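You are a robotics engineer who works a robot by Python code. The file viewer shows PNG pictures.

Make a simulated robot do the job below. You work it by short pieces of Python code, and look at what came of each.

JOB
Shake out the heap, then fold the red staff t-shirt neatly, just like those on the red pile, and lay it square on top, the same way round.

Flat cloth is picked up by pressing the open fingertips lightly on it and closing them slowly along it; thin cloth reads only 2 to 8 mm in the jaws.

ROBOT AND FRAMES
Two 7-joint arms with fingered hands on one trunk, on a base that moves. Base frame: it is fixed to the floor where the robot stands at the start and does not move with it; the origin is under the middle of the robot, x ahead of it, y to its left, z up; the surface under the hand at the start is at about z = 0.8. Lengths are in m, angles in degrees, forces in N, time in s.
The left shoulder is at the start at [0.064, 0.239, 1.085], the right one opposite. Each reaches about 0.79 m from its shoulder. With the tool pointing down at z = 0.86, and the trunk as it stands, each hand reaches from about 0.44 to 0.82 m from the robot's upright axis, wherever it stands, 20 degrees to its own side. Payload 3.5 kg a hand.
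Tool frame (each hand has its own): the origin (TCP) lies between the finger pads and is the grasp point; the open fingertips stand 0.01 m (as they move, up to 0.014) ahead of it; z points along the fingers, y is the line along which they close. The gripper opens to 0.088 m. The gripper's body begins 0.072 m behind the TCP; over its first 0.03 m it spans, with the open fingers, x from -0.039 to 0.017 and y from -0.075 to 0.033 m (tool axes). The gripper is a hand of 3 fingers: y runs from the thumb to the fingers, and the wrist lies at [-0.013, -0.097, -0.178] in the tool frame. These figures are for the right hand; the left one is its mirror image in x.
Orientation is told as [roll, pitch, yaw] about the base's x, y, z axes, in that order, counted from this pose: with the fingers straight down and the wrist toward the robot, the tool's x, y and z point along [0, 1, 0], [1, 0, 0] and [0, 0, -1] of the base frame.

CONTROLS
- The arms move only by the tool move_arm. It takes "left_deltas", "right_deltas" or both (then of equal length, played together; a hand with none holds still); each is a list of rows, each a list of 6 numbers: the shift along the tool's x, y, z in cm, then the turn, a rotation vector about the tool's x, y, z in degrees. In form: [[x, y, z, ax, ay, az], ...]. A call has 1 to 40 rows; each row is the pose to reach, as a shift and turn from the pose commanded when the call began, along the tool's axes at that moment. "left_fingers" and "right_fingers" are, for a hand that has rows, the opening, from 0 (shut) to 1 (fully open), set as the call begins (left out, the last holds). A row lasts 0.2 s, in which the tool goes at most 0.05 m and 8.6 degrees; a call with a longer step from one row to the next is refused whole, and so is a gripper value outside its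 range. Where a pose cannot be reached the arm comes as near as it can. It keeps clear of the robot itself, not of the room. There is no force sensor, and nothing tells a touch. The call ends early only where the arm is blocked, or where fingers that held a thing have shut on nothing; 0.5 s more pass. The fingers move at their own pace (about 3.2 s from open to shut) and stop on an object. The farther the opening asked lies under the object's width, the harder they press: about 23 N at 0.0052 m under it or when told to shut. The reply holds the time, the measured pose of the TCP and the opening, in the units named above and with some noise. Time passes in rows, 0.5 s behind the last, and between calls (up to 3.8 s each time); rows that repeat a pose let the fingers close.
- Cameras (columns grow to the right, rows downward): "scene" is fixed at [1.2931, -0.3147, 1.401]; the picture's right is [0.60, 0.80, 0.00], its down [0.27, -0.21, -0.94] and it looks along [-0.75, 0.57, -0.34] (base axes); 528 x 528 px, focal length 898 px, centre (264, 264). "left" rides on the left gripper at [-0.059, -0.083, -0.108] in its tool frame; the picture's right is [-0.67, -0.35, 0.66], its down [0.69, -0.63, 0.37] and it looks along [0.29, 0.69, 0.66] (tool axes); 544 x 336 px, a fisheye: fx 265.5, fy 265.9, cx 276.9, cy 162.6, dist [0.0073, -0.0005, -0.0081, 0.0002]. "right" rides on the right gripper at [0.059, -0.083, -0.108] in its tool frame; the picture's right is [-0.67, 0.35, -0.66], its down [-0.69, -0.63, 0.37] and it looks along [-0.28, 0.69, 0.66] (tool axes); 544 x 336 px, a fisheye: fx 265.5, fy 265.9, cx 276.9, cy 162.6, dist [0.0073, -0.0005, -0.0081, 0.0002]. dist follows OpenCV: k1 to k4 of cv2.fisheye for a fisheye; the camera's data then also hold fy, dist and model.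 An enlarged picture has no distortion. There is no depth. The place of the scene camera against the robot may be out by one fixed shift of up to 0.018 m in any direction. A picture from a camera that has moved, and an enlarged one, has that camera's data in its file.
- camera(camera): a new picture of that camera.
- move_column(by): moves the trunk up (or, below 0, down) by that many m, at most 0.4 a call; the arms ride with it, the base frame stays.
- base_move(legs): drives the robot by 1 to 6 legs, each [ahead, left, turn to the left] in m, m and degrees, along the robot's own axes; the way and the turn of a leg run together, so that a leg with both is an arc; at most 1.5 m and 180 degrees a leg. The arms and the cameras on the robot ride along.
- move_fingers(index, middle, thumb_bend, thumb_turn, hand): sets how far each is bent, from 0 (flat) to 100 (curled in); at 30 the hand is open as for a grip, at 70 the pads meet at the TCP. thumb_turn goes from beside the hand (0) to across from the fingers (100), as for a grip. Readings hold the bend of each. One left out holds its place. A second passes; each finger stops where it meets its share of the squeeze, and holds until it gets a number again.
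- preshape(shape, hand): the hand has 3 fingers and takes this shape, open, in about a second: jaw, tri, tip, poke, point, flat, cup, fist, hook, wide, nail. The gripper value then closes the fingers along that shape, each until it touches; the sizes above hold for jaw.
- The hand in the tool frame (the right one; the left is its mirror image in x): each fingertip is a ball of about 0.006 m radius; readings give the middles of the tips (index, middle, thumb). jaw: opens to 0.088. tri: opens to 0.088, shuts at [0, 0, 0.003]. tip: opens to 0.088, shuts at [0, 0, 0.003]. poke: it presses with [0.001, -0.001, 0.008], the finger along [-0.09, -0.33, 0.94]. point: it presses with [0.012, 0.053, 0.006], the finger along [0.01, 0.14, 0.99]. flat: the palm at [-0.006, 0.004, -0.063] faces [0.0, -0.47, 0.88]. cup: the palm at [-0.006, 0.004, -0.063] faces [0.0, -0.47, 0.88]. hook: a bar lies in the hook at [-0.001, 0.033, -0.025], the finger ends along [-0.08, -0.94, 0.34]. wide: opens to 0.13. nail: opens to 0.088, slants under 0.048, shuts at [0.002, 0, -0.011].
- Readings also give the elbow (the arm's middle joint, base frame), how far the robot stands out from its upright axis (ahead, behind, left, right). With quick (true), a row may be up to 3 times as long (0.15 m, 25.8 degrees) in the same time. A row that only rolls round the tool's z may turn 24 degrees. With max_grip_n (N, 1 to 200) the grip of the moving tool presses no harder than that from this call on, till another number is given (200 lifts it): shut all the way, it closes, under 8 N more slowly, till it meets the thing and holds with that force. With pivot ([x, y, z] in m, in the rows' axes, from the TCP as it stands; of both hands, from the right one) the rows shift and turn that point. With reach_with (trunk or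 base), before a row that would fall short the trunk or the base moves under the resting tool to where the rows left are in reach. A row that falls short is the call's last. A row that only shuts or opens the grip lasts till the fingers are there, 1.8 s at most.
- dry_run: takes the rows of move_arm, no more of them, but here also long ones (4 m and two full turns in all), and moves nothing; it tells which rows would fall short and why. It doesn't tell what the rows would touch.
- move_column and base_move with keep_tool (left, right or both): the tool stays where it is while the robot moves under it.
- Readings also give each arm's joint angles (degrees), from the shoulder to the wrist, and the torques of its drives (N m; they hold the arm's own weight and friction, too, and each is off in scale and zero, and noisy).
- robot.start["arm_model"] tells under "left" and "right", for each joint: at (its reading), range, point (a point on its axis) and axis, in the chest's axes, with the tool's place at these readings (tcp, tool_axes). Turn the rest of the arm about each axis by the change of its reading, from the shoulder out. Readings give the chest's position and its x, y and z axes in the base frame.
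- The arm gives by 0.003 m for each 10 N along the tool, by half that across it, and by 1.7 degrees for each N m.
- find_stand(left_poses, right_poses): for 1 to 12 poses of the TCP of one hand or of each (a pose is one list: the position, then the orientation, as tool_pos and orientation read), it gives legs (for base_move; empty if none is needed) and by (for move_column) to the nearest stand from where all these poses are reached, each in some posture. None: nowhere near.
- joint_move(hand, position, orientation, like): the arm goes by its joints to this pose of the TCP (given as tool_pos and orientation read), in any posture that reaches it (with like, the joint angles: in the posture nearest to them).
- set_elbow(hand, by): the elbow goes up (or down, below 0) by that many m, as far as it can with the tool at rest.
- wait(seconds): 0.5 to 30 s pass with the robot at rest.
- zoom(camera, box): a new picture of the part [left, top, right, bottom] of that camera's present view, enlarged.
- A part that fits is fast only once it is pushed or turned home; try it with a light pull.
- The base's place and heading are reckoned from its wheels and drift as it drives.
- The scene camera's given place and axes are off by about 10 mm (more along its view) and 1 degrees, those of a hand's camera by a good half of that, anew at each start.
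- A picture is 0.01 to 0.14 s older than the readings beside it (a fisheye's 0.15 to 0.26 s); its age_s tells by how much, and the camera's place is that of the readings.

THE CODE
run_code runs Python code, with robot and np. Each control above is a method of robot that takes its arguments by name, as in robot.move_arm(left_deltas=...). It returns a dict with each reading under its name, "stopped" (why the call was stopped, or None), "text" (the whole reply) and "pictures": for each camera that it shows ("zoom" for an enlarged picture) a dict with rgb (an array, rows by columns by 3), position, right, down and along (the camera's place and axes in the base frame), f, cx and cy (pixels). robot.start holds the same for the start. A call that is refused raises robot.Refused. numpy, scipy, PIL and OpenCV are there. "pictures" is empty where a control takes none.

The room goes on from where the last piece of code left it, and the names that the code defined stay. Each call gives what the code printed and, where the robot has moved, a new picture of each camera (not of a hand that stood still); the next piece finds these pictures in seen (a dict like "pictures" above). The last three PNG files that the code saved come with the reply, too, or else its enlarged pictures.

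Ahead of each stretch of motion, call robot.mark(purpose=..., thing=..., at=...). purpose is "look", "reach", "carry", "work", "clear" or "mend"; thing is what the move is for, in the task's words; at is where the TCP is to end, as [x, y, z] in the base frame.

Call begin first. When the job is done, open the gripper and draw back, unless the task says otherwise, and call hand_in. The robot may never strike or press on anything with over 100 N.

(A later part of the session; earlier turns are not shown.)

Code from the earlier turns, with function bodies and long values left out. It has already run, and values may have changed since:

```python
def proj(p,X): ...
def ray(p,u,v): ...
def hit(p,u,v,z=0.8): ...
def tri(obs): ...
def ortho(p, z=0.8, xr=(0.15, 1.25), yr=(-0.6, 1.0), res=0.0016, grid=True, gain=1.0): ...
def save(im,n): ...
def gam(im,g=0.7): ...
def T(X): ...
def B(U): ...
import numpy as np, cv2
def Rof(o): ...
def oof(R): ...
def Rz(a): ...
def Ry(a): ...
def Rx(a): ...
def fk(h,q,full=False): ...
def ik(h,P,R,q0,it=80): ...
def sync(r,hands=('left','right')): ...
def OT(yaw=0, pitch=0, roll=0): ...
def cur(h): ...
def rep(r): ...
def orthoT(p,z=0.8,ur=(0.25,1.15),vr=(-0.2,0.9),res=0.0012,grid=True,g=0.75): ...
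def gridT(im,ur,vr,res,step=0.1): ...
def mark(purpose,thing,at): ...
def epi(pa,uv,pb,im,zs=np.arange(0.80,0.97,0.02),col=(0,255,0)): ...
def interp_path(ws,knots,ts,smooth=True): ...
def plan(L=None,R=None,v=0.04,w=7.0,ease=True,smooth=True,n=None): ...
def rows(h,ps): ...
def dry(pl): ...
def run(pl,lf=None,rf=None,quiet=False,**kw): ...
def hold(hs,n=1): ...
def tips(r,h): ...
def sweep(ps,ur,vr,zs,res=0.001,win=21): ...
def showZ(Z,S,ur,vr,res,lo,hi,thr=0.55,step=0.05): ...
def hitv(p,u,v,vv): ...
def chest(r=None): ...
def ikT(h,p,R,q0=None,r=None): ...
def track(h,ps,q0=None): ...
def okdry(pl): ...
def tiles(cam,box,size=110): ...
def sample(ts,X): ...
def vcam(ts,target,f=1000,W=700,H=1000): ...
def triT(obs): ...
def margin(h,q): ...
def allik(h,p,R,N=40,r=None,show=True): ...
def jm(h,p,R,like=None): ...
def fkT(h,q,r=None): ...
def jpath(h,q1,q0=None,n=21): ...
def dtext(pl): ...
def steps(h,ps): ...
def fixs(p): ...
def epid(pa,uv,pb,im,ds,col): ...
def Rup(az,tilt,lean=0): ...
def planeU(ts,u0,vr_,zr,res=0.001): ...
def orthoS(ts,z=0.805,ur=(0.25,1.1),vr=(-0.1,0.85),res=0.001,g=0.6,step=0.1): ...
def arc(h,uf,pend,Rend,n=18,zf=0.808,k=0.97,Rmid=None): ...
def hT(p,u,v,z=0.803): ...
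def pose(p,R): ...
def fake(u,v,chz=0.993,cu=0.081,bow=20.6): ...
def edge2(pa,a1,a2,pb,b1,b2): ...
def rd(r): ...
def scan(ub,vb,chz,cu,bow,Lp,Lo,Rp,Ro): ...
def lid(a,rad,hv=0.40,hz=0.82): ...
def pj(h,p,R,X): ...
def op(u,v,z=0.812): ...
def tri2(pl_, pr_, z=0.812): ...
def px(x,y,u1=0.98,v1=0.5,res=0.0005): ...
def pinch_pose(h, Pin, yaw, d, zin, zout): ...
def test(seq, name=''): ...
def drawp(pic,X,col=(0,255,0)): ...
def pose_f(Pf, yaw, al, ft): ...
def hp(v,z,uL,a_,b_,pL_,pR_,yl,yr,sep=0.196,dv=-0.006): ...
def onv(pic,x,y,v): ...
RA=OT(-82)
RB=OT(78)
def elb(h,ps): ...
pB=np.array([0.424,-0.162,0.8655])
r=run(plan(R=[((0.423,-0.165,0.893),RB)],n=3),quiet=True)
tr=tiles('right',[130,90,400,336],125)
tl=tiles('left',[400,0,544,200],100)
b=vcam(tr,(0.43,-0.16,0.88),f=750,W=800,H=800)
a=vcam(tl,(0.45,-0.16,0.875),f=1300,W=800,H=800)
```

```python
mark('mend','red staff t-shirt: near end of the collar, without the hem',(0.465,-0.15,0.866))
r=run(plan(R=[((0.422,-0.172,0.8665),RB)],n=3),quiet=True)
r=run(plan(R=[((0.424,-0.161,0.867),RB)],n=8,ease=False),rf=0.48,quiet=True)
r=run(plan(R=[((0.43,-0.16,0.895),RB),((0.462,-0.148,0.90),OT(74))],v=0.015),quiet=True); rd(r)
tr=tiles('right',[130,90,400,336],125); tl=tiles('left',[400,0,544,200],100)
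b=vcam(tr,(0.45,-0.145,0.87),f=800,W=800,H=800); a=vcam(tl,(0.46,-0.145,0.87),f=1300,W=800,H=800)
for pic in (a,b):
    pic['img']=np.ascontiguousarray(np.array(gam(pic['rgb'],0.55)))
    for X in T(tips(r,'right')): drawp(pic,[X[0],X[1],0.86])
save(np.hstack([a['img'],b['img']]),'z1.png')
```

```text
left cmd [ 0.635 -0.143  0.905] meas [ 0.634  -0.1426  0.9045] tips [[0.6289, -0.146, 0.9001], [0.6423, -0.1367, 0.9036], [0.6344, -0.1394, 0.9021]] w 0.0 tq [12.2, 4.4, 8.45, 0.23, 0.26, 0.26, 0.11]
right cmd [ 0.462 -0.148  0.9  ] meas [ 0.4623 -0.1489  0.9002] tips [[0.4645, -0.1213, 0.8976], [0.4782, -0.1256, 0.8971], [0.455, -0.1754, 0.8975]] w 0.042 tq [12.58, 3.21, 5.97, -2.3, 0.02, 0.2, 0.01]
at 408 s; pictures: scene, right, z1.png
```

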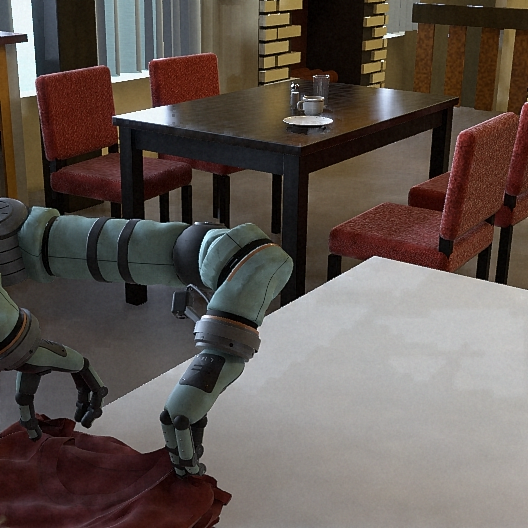

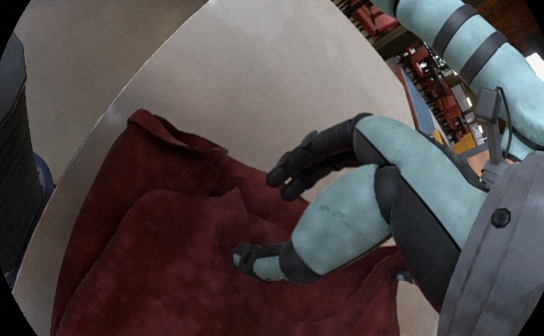

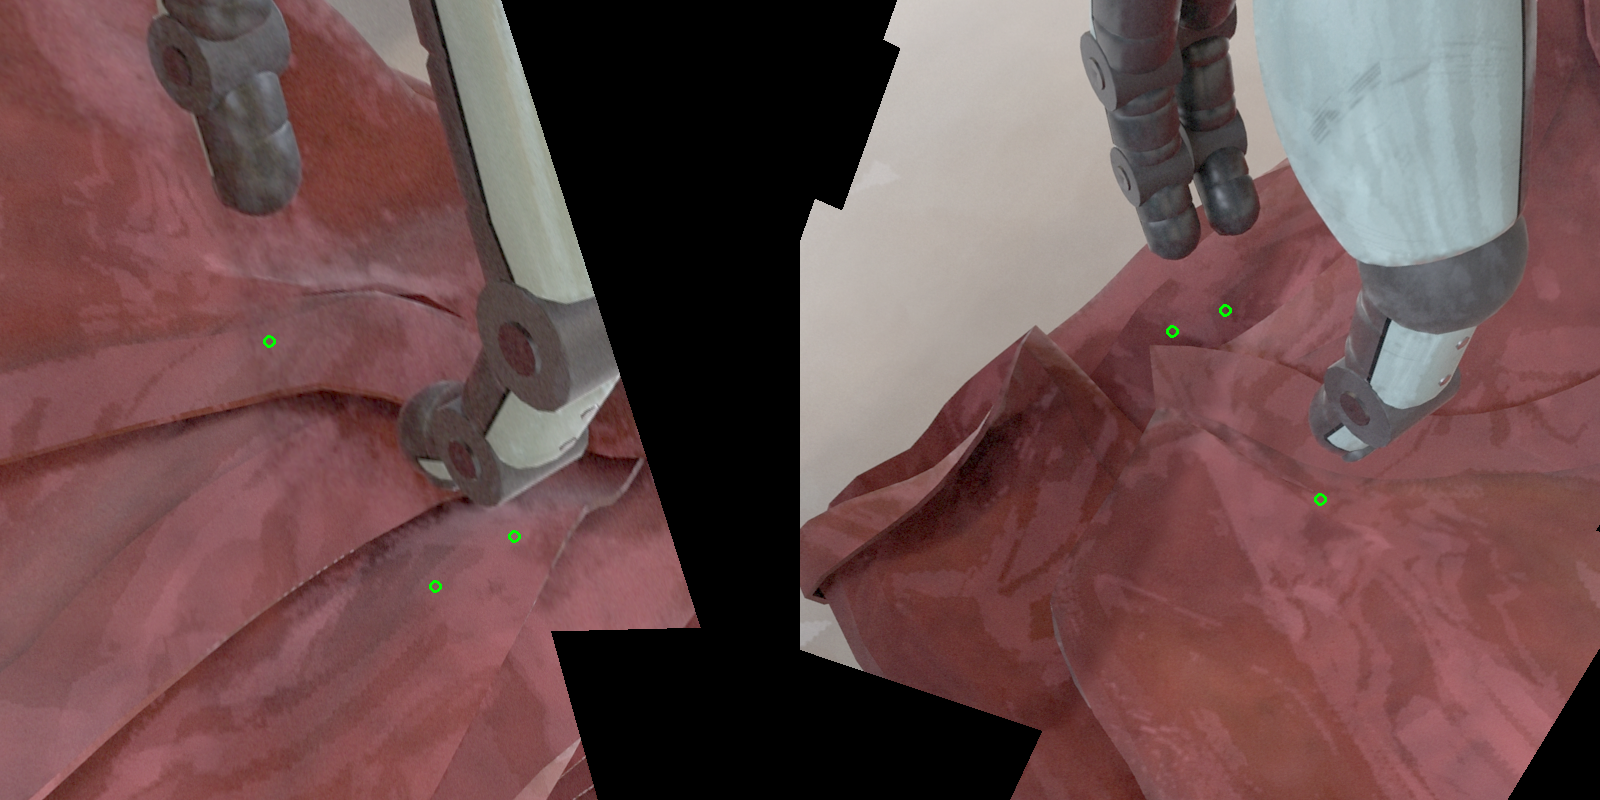

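```python
RC=Rx(4)@OT(74); pC=np.array([0.461,-0.146,0.8640])
r=run(plan(R=[(pC,RC)],v=0.012),quiet=True); rd(r)
r=run(plan(R=[(pC+[-0.003,-0.012,0.0],RC)],n=9,ease=False),rf=0.0,quiet=True); rd(r)
r=run(plan(R=[((0.459,-0.150,0.893),RC)],n=3),quiet=True); rd(r)
tr=tiles('right',[130,90,400,336],125); tl=tiles('left',[400,0,544,200],100)
b=vcam(tr,(0.45,-0.15,0.88),f=750,W=800,H=800); a=vcam(tl,(0.47,-0.15,0.875),f=1100,W=800,H=800)
save(np.hstack([gam(a['rgb'],0.55),gam(b['rgb'],0.55)]),'z1.png')
```

```text
left cmd [ 0.635 -0.143  0.905] meas [ 0.6339 -0.1426  0.9046] tips [[0.6289, -0.146, 0.9002], [0.6422, -0.1366, 0.9037], [0.6343, -0.1394, 0.9022]] w 0.0 tq [12.18, 3.86, 8.45, 0.03, 0.25, 0.25, 0.1]
right cmd [ 0.461 -0.146  0.864] meas [ 0.4617 -0.1469  0.8647] tips [[0.4639, -0.1191, 0.864], [0.4776, -0.1234, 0.8632], [0.4544, -0.1732, 0.8602]] w 0.042 tq [12.3, 3.21, 5.34, -1.4, 0.2, -0.1, -0.03]
left cmd [ 0.635 -0.143  0.905] meas [ 0.6341 -0.1425  0.9044] tips [[0.629, -0.1459, 0.9], [0.6423, -0.1366, 0.9035], [0.6344, -0.1393, 0.902]] w 0.0 tq [12.5, 4.37, 8.38, 0.28, 0.21, 0.28, 0.13]
right cmd [ 0.458 -0.158  0.864] meas [ 0.4591 -0.1586  0.8641] tips [[0.4553, -0.1552, 0.8617], [0.4684, -0.1572, 0.859], [0.458, -0.168, 0.8594]] w 0.0 tq [12.32, 3.76, 5.82, -1.34, 0.17, 0.02, 0.0]
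left cmd [ 0.635 -0.143  0.905] meas [ 0.6341 -0.1425  0.9045] tips [[0.629, -0.1459, 0.9001], [0.6423, -0.1366, 0.9036], [0.6344, -0.1393, 0.9021]] w 0.0 tq [12.21, 3.96, 8.58, 0.23, 0.26, 0.29, 0.14]
right cmd [ 0.459 -0.15   0.893] meas [ 0.4594 -0.1506  0.8931] tips [[0.455, -0.1467, 0.8901], [0.4712, -0.149, 0.8889], [0.4588, -0.157, 0.8881]] w 0.0 tq [12.91, 3.21, 6.32, -2.15, 0.07, 0.18, -0.03]
at 414 s; pictures: scene, right, z1.png
```

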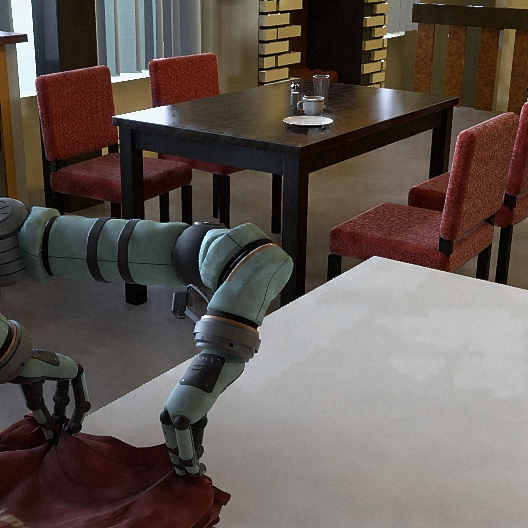

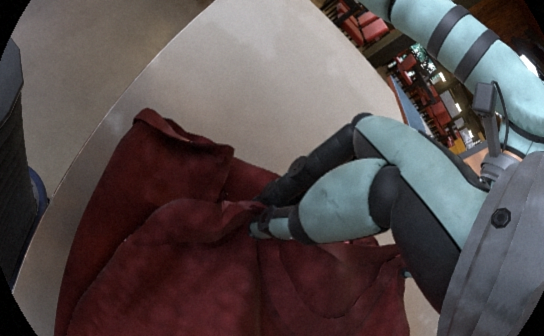

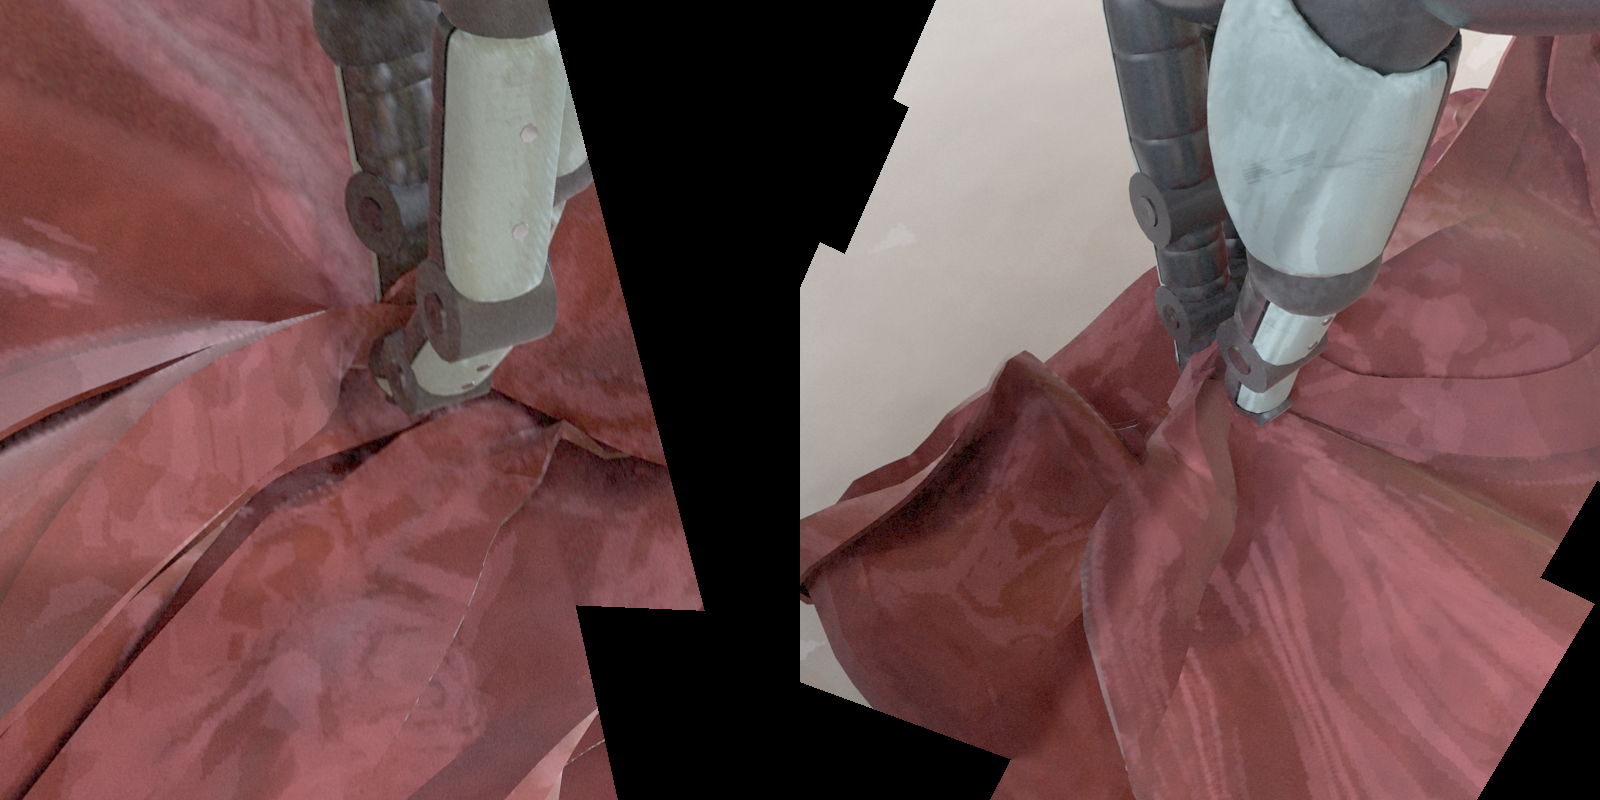

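```python
mark('work','red staff t-shirt: draw the shoulders over the hem',(0.54,-0.115,0.885))
pl=plan(L=[((0.632,-0.125,0.902),RA),((0.63,-0.113,0.893),Rx(-8)@RA)],R=[((0.455,-0.13,0.890),RC),((0.452,-0.116,0.880),Rx(-10)@OT(74))],v=0.008)
if okdry(pl): r=run(pl)
tl=tiles('left',[230,0,544,336],110); tr=tiles('right',[100,90,420,336],125)
a=vcam(tl,(0.56,-0.17,0.88),f=600,W=900,H=800); b=vcam(tr,(0.45,-0.14,0.87),f=600,W=800,H=800)
save(np.hstack([gam(a['rgb'],0.55),gam(b['rgb'],0.55)]),'z1.png')
ts=tiles('scene',[0,340,300,528],100)
c=fixs(vcam(ts,(0.56,-0.13,0.89),f=3000,W=1100,H=700)); save(gam(c['rgb'],0.55),'z2.png')
save(orthoS(tl,0.885,(0.34,0.71),(-0.50,-0.04),0.0005,0.55,0.02),'z3.png')
```

```text
t=416.5 stopped=None
 left: uvz=[ 0.6296 -0.1134  0.8923] rpy=[ -0.9  -7.6 -82. ] w=0.0 q=[93, 53, -48, 81, 133, -84, -11] elbow=[0.41 0.19 0.98]
 right: uvz=[ 0.4527 -0.1164  0.88  ] rpy=[-2.8  9.5 74. ] w=0.0 q=[121, 41, -76, 111, 112, -74, 44] elbow=[ 0.43 -0.47  1.08]
 base uv=[ 0.007 -0.183] hd=-0.4 trunk=[-0.087, 0.368] chest=[ 0.087 -0.187  0.992] bow=20.7
at 419 s; pictures: scene, right, left, z1.png, z2.png, z3.png
```

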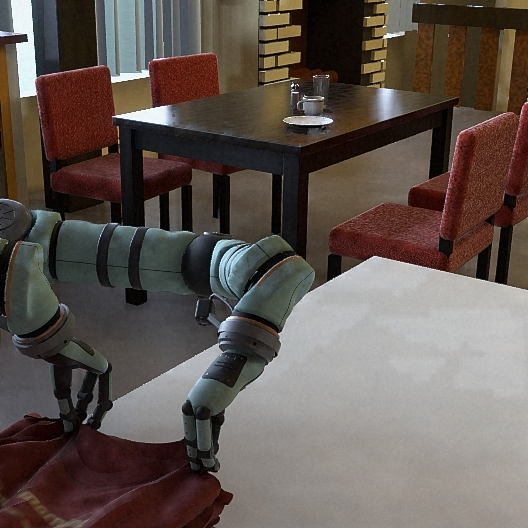

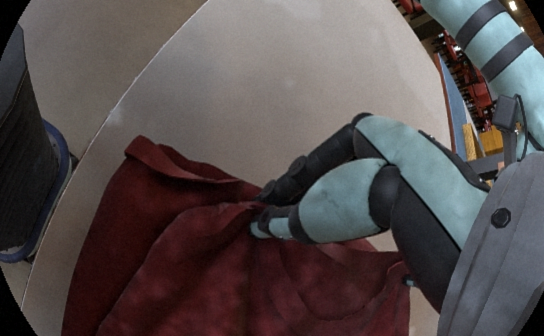

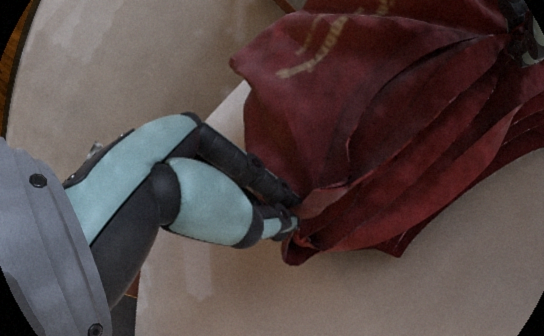

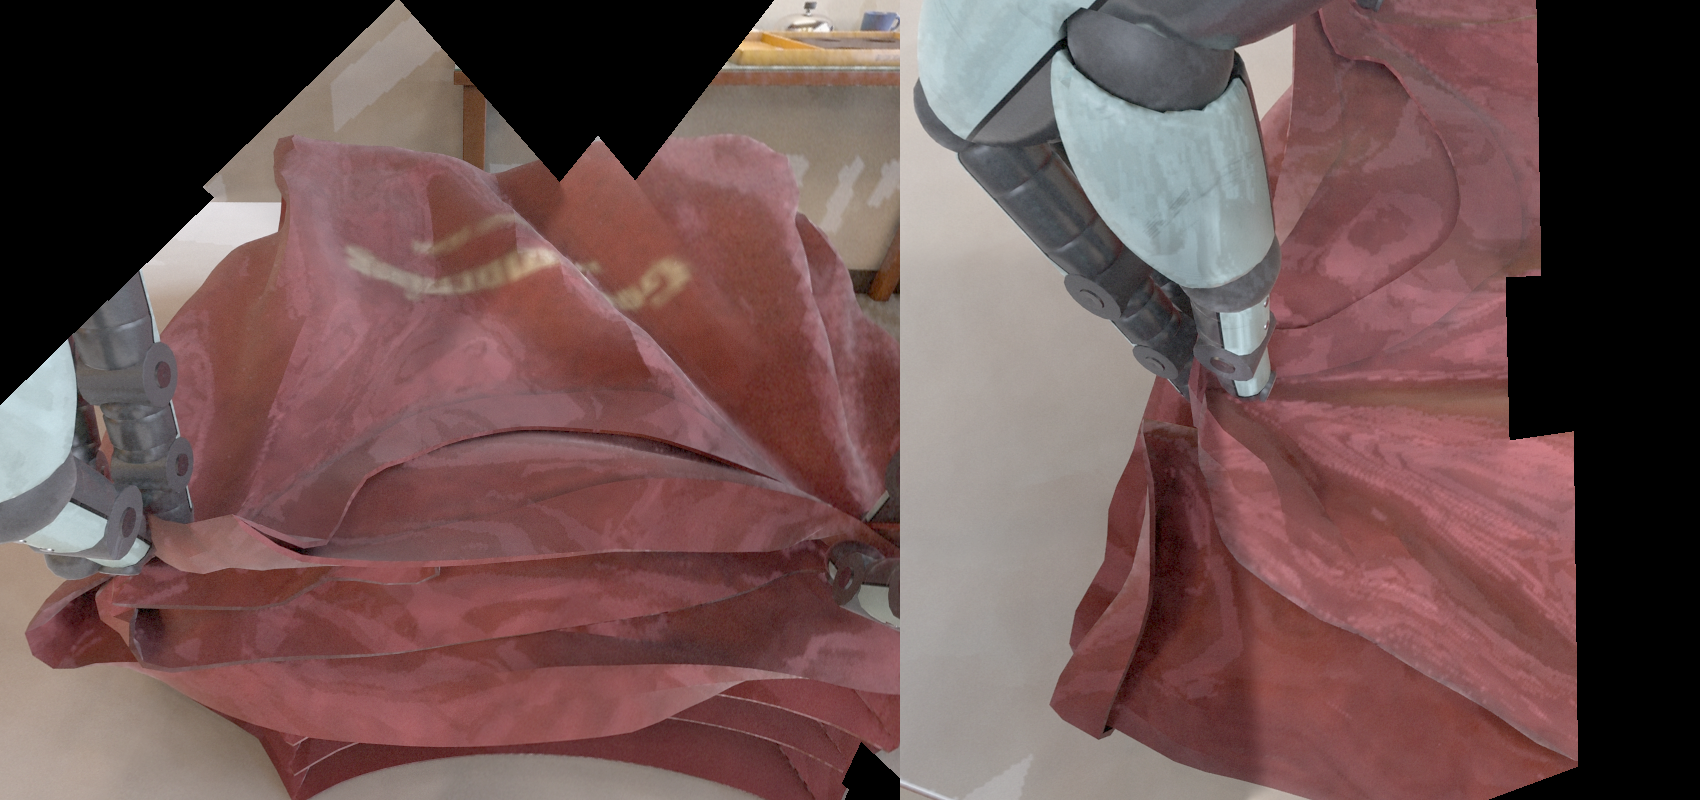

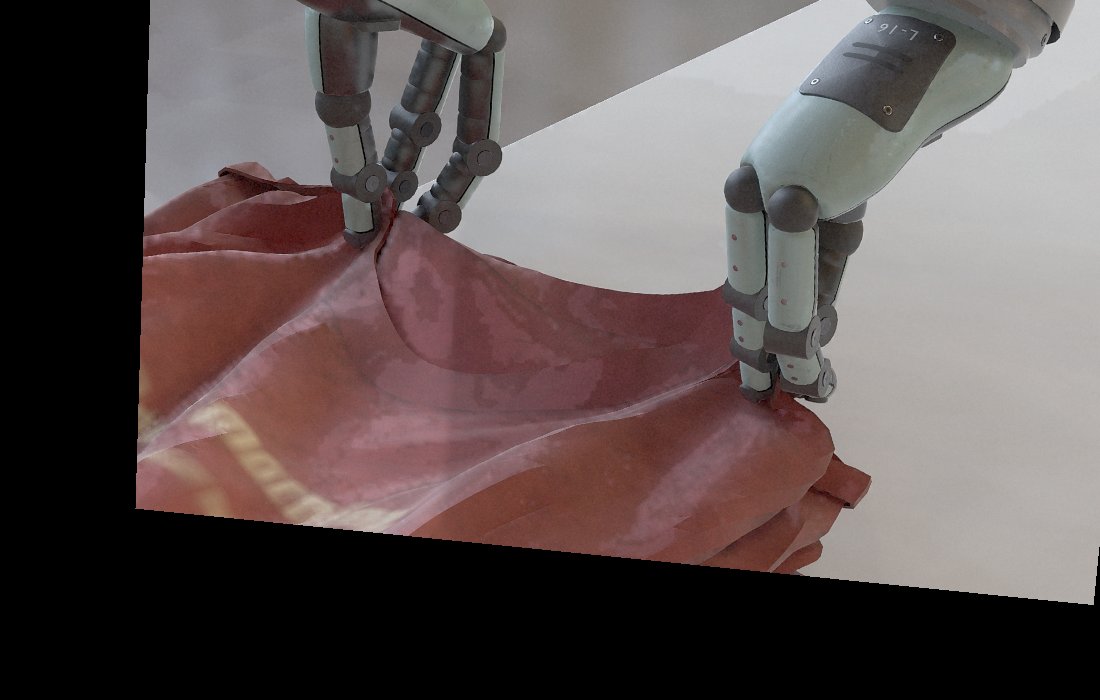

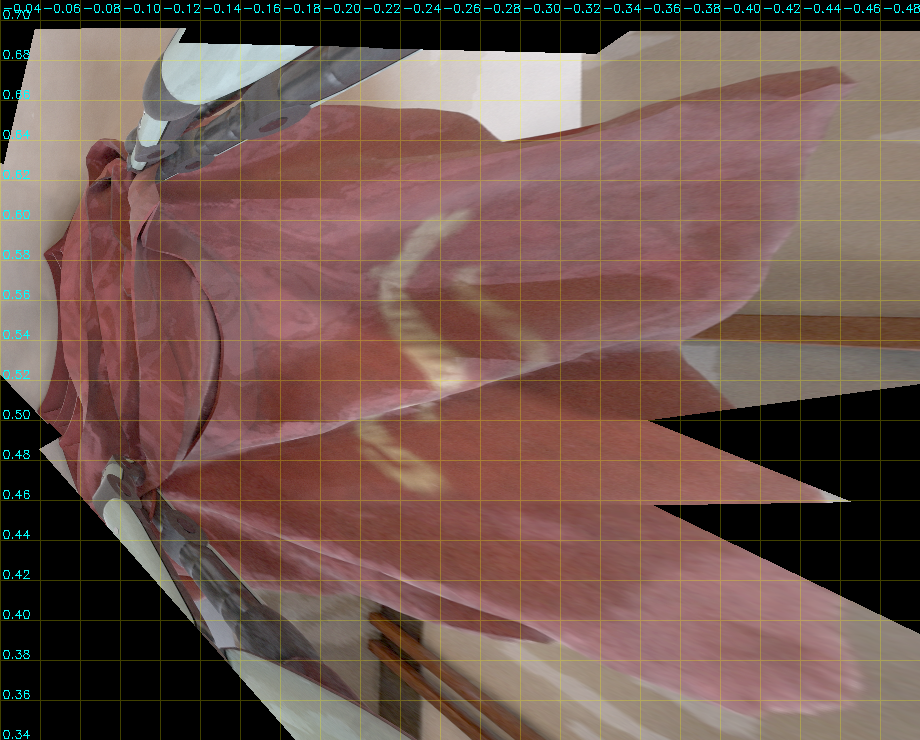

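```python
r=run(plan(L=[((0.631,-0.118,0.887),Rx(-10)@RA)],R=[((0.450,-0.124,0.873),Rx(-12)@OT(74))],n=3),quiet=True)
mark('clear','red staff t-shirt: let go of the shoulders',(0.54,-0.2,1.05))
r=run(hold(('left','right'),5),lf=0.3,rf=0.3,quiet=True)
pl=plan(L=[((0.631,-0.105,0.925),Rx(-10)@RA),((0.625,-0.10,0.98),Rx(-10)@OT(-78)),((0.62,-0.09,1.05),Rx(-8)@OT(-74))],
        R=[((0.450,-0.112,0.915),Rx(-12)@OT(74)),((0.452,-0.20,0.99),Rx(-6)@OT(60)),((0.46,-0.41,1.05),OT(42))])
if okdry(pl): r=run(pl)
tr=tiles('right',[30,0,340,336],112); tl=tiles('left',[300,0,544,336],112)
b=vcam(tr,(0.52,-0.28,0.87),f=680,W=900,H=900); a=vcam(tl,(0.52,-0.24,0.87),f=750,W=900,H=900)
save(np.hstack([gam(a['rgb'],0.55),gam(b['rgb'],0.55)]),'z1.png')
save(np.vstack([np.array(orthoS(tl,0.88,(0.34,0.71),(-0.52,-0.04),0.0005,0.55,0.02)),np.array(orthoS(tr,0.88,(0.34,0.71),(-0.52,-0.04),0.0005,0.55,0.02))]),'z2.png')
print(T(tl[0]['position']),T(tr[0]['position']))
```

```text
t=430.7 stopped=None
 left: uvz=[ 0.6194 -0.0899  1.0491] rpy=[ -2.2  -7.8 -73.7] w=0.0274 q=[111, 58, -49, 75, 144, -97, 6] elbow=[0.41 0.19 1.07]
 right: uvz=[ 0.4608 -0.4111  1.0501] rpy=[ 0.1 -0.2 41.9] w=0.0266 q=[126, 101, -64, 120, 144, -89, 40] elbow=[ 0.23 -0.69  1.11]
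 base uv=[ 0.007 -0.183] hd=-0.4 trunk=[-0.087, 0.368] chest=[ 0.086 -0.187  0.993] bow=20.5
[ 0.53957883 -0.0123421   1.1469    ] [ 0.35918967 -0.4231971   1.1584    ]
at 431 s; pictures: scene, right, left, z1.png, z2.png
```

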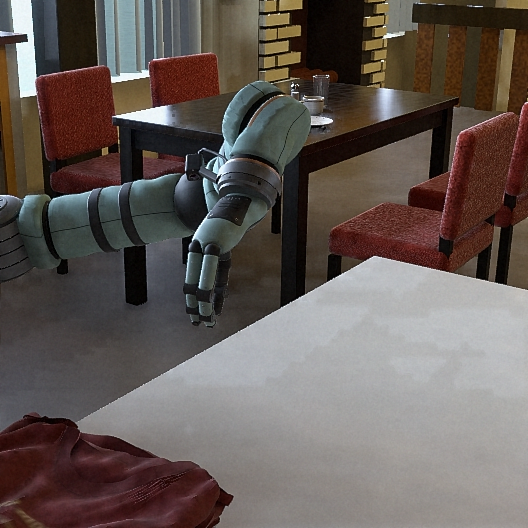

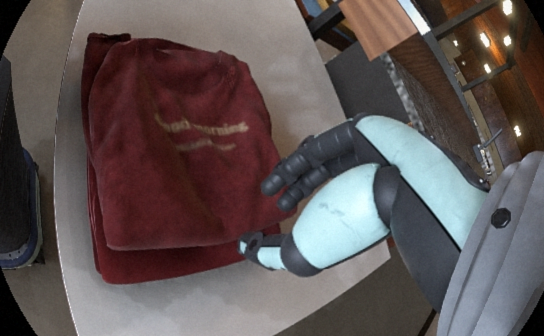

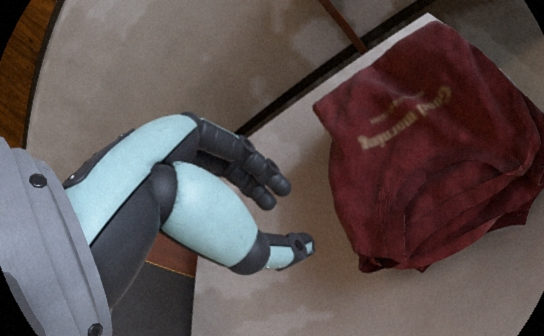

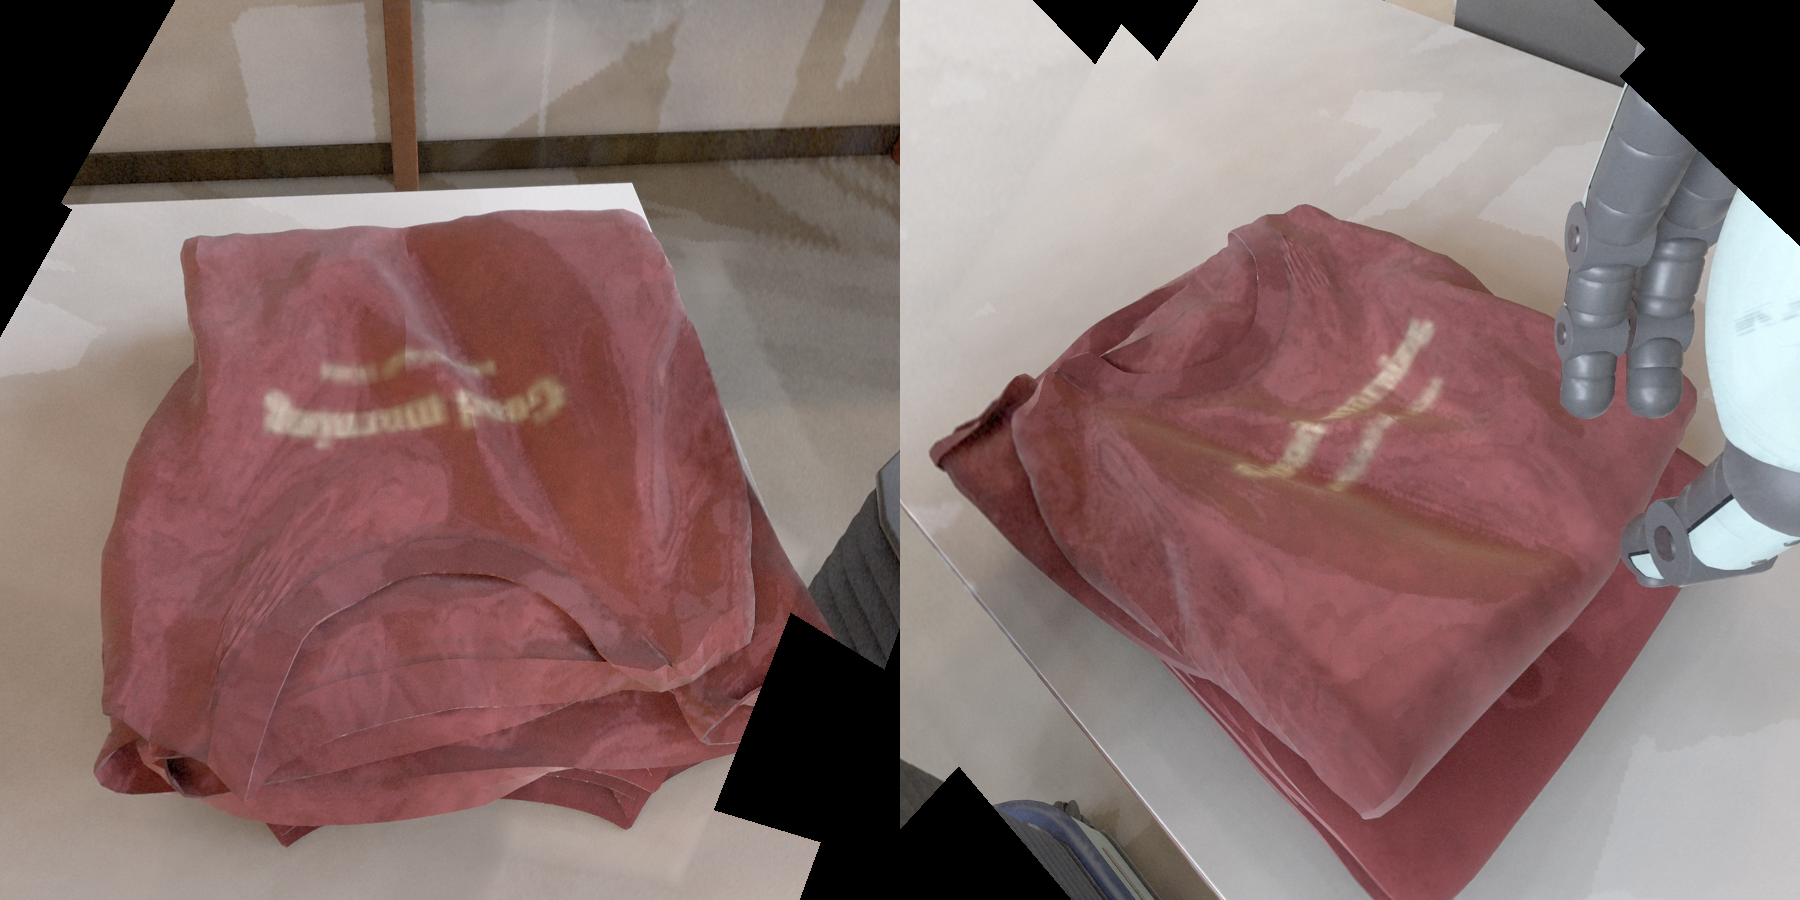

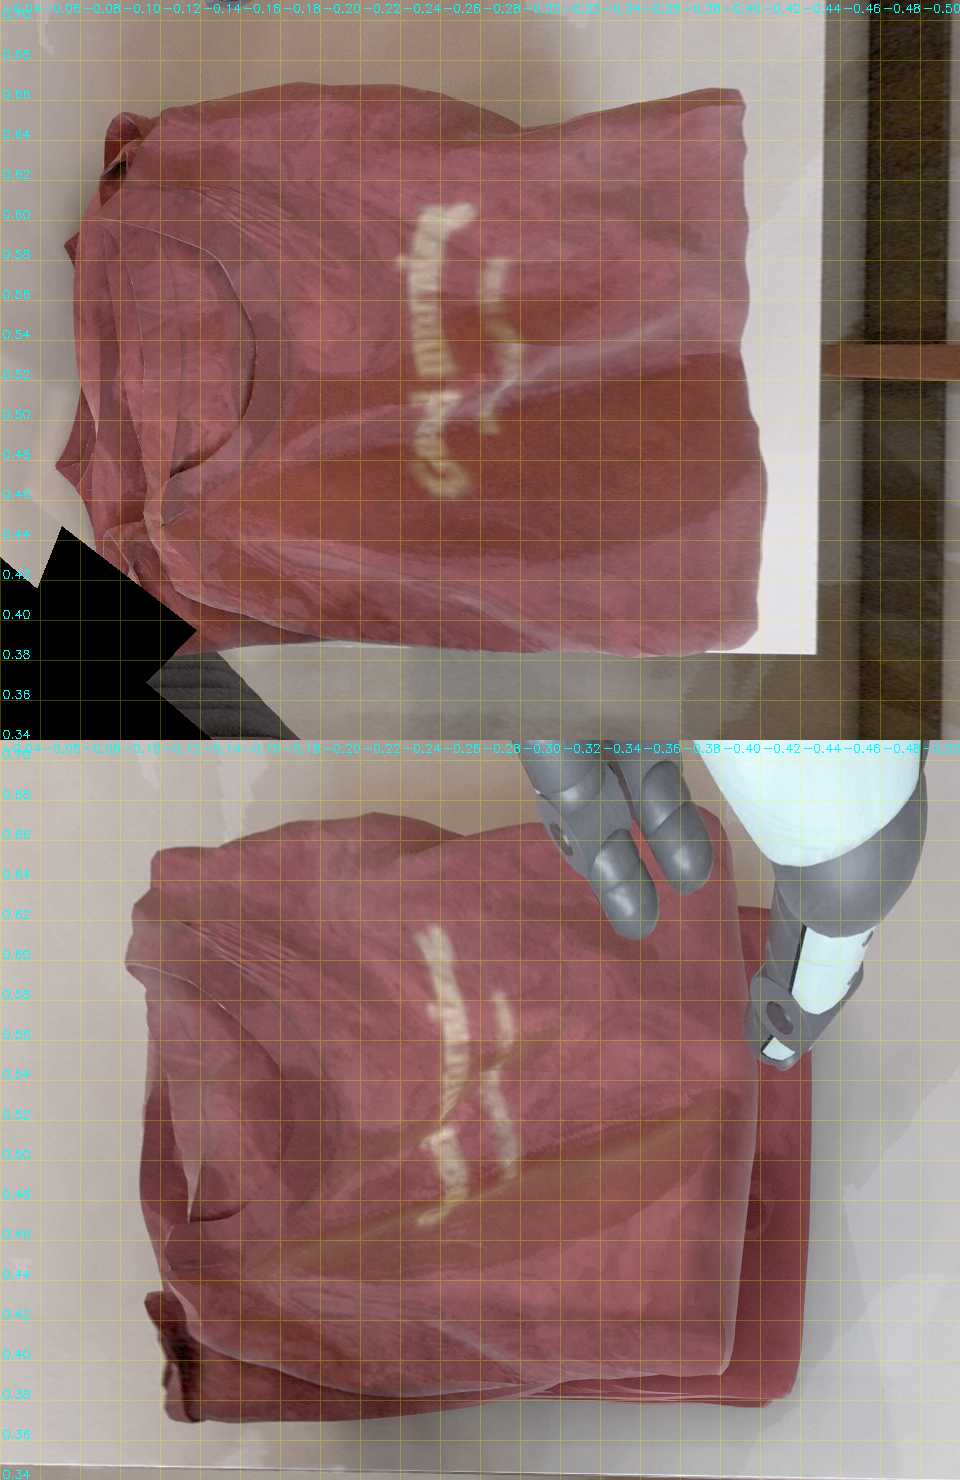

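```python
for n_,p,q in [('near fold corner',(640,215),(478,815)),('far fold corner',(192,240),(785,378)),('G',(555,402),(348,470)),('g',(272,415),(522,330)),('far neck',(247,797),(330,237)),('near neck',(668,665),(157,372)),('ridge end',(405,232),(690,575))]:
    print(n_,triT([(a,*p),(b,*q)]))
a3=vcam(tl,(0.45,-0.12,0.875),f=1800,W=800,H=700); b3=vcam(tr,(0.45,-0.12,0.875),f=2400,W=800,H=700)
b4=vcam(tr,(0.43,-0.39,0.875),f=1500,W=800,H=700); b5=vcam(tr,(0.62,-0.39,0.875),f=1800,W=800,H=700)
save(np.vstack([np.hstack([gam(a3['rgb'],0.55),gam(b3['rgb'],0.55)]),np.hstack([gam(b4['rgb'],0.55),gam(b5['rgb'],0.55)])]),'z1.png')
print('pile end',hT(b,530,899,0.85),hT(b,690,700,0.85),hT(b,795,470,0.85))
pl=plan(L=[((0.625,-0.3,0.99),OT(-74)),((0.622,-0.39,0.92),OT(-72)),((0.622,-0.39,0.865),OT(-72)),((0.622,-0.42,0.875),OT(-72))],R=[((0.44,-0.40,0.99),OT(60)),((0.425,-0.385,0.92),OT(72)),((0.425,-0.385,0.865),OT(72)),((0.425,-0.42,0.875),OT(72))])
print(okdry(pl),elb('left',pl['left']),elb('right',pl['right']),[np.round(track(h,pl[h])[-1][0]).astype(int).tolist() for h in pl])
```

```text
near fold corner (array([ 0.3933, -0.4023,  0.8867]), array([0.0032, 0.0032]))
far fold corner (array([ 0.6573, -0.3917,  0.8929]), array([0.0023, 0.0023]))
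G (array([ 0.469 , -0.2561,  0.8823]), array([0.0013, 0.0013]))
g (array([ 0.6045, -0.2595,  0.8826]), array([0.0013, 0.0013]))
far neck (array([ 0.6046, -0.0919,  0.8665]), array([0.0004, 0.0004]))
near neck (array([ 0.4473, -0.1227,  0.8764]), array([0., 0.]))
ridge end (array([ 0.5343, -0.4115,  0.8767]), array([0.0014, 0.0014]))
pile end [ 0.3927 -0.434   0.85  ] [ 0.4986 -0.4418  0.85  ] [ 0.6479 -0.422   0.85  ]
DRY 13 left hand would fall short: row 13 (row 13: the arm would meet the robot's body; short by 0.009 m and 0.0 degrees; no clear posture reaches the last pose from here; it does with the base 0.1 m ahead and 0.0 to the left; it does with the tool turned by [-2.0, -15.0, 0.0] degrees about the base axes; with reach_with the robot looks for a place from which the rows are in reach)
left fingertips at the last pose, as now bent (base frame): [[0.732, -0.213, 0.871], [0.743, -0.204, 0.871], [0.712, -0.178, 0.872]]
right fingertips at the last pose, as now bent (base frame): [[0.534, -0.241, 0.872], [0.549, -0.24, 0.872], [0.54, -0.28, 0.872]]
False 1.013178514031089 1.075736398935808 [[120, -2, -62, 24, 117, -73, -3], [101, 109, -74, 134, 140, -58, -17]]
at 431 s; pictures: scene, z1.png
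```

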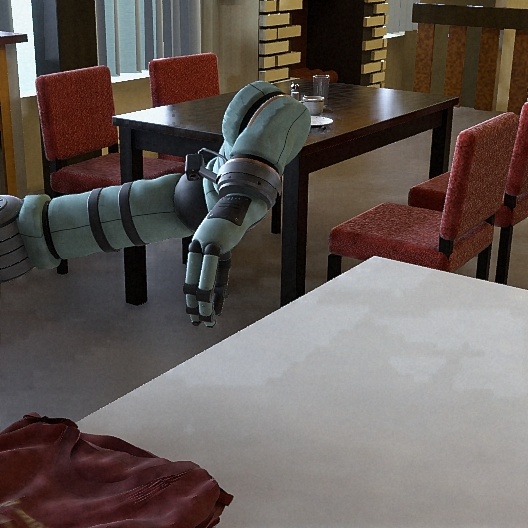

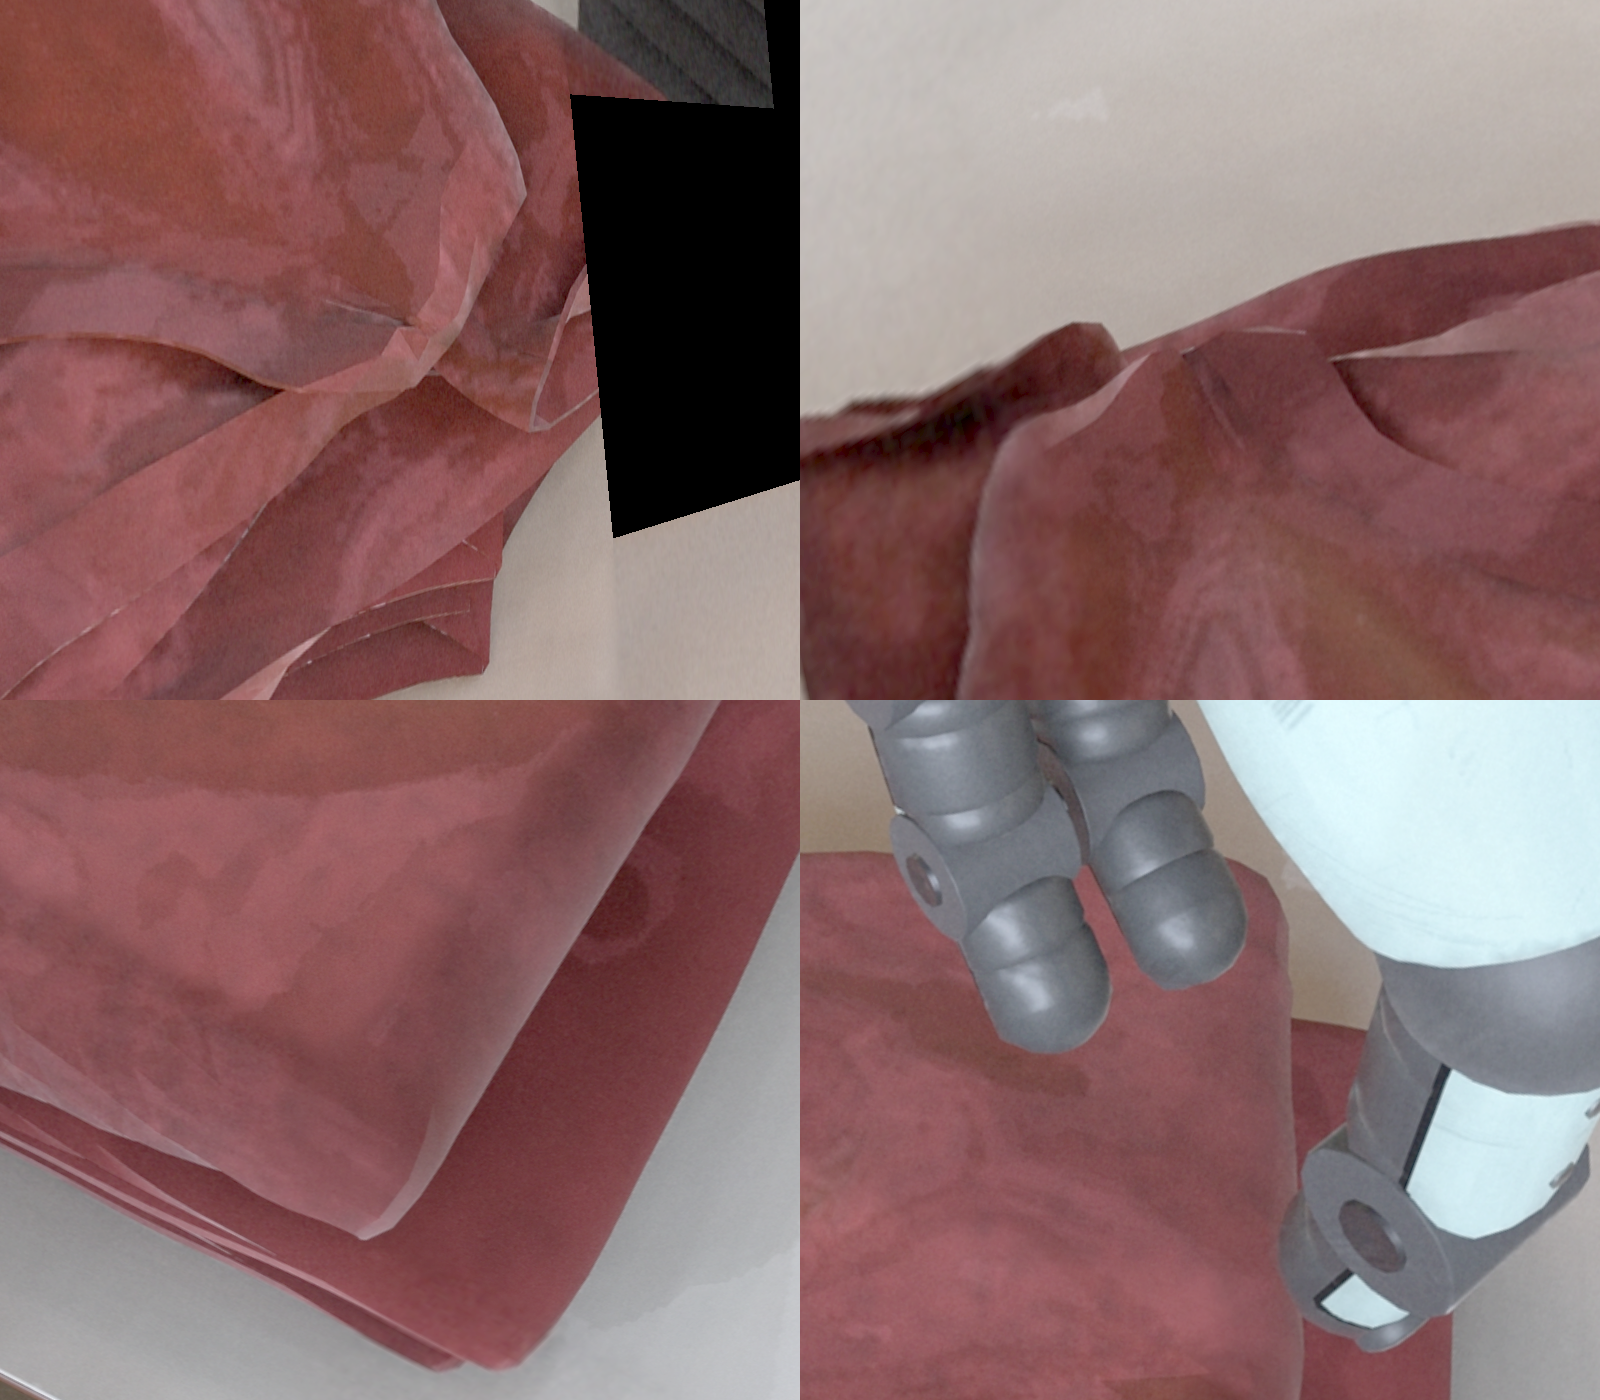

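```python
mark('reach','red staff t-shirt: the folded end, to draw it square on the pile',(0.523,-0.392,0.866))
r=robot.base_move(legs=[[0.0,-0.10,0]],keep_tool='right'); sync(r)
pA=np.array([0.622,-0.388,0.8655]); RA=OT(-80); pB=np.array([0.427,-0.394,0.8655]); RB=OT(80)
pl=plan(L=[((0.622,-0.33,0.98),OT(-78)),(pA+[0,0,0.055],RA),(pA,RA),(pA+[0,-0.03,0.01],RA)],R=[((0.44,-0.40,0.98),OT(66)),(pB+[0,0,0.055],RB),(pB,RB),(pB+[0,-0.03,0.01],RB)])
print(okdry(pl),elb('left',pl['left']),elb('right',pl['right']))
pl=plan(L=[((0.622,-0.33,0.98),OT(-78)),(pA+[0,0,0.055],RA)],R=[((0.44,-0.40,0.98),OT(66)),(pB+[0,0,0.055],RB)])
if okdry(pl): r=run(pl,lf=0.55,rf=0.55)
rd(r)
tl=tiles('left',[230,60,544,336],110); tr=tiles('right',[100,90,400,336],125)
a=vcam(tl,(0.60,-0.385,0.88),f=700,W=800,H=800); b=vcam(tr,(0.44,-0.385,0.875),f=700,W=800,H=800)
for pic,h,z in ((a,'left',0.885),(b,'right',0.885)):
    pic['img']=np.ascontiguousarray(np.array(gam(pic['rgb'],0.55)))
    for X in T(tips(r,h)):
        drawp(pic,[X[0],X[1],z],(255,255,0)); drawp(pic,[X[0],X[1],0.85])
save(np.hstack([a['img'],b['img']]),'z1.png')
```

```text
True 0.9945691659845475 1.0480859472937072
t=435.4 stopped=None
 left: uvz=[ 0.6219 -0.3876  0.9209] rpy=[ -0.2   0.  -80.1] w=0.0476 q=[112, 27, -58, 62, 123, -85, 3] elbow=[ 0.45 -0.07  1.02]
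 right: uvz=[ 0.4273 -0.3932  0.9203] rpy=[-0.  -0.2 80.1] w=0.0473 q=[106, 83, -62, 132, 133, -67, 12] elbow=[ 0.32 -0.76  1.07]
 base uv=[ 0.01  -0.289] hd=-0.2 trunk=[-0.087, 0.368] chest=[ 0.086 -0.288  0.993] bow=20.6
left cmd [ 0.622  -0.388   0.9205] meas [ 0.6219 -0.3876  0.9209] tips [[0.6217, -0.4177, 0.9183], [0.6364, -0.4159, 0.9181], [0.6164, -0.3572, 0.9179]] w 0.0476 tq [13.34, 3.74, 7.96, 0.08, 0.29, 0.23, 0.1]
right cmd [ 0.427  -0.394   0.9205] meas [ 0.4273 -0.3932  0.9203] tips [[0.4278, -0.3636, 0.9174], [0.4418, -0.3654, 0.9168], [0.4227, -0.4237, 0.9186]] w 0.0473 tq [10.13, 3.36, 5.45, -2.9, 0.2, 0.11, 0.01]
at 435 s; pictures: scene, right, left, z1.png
```

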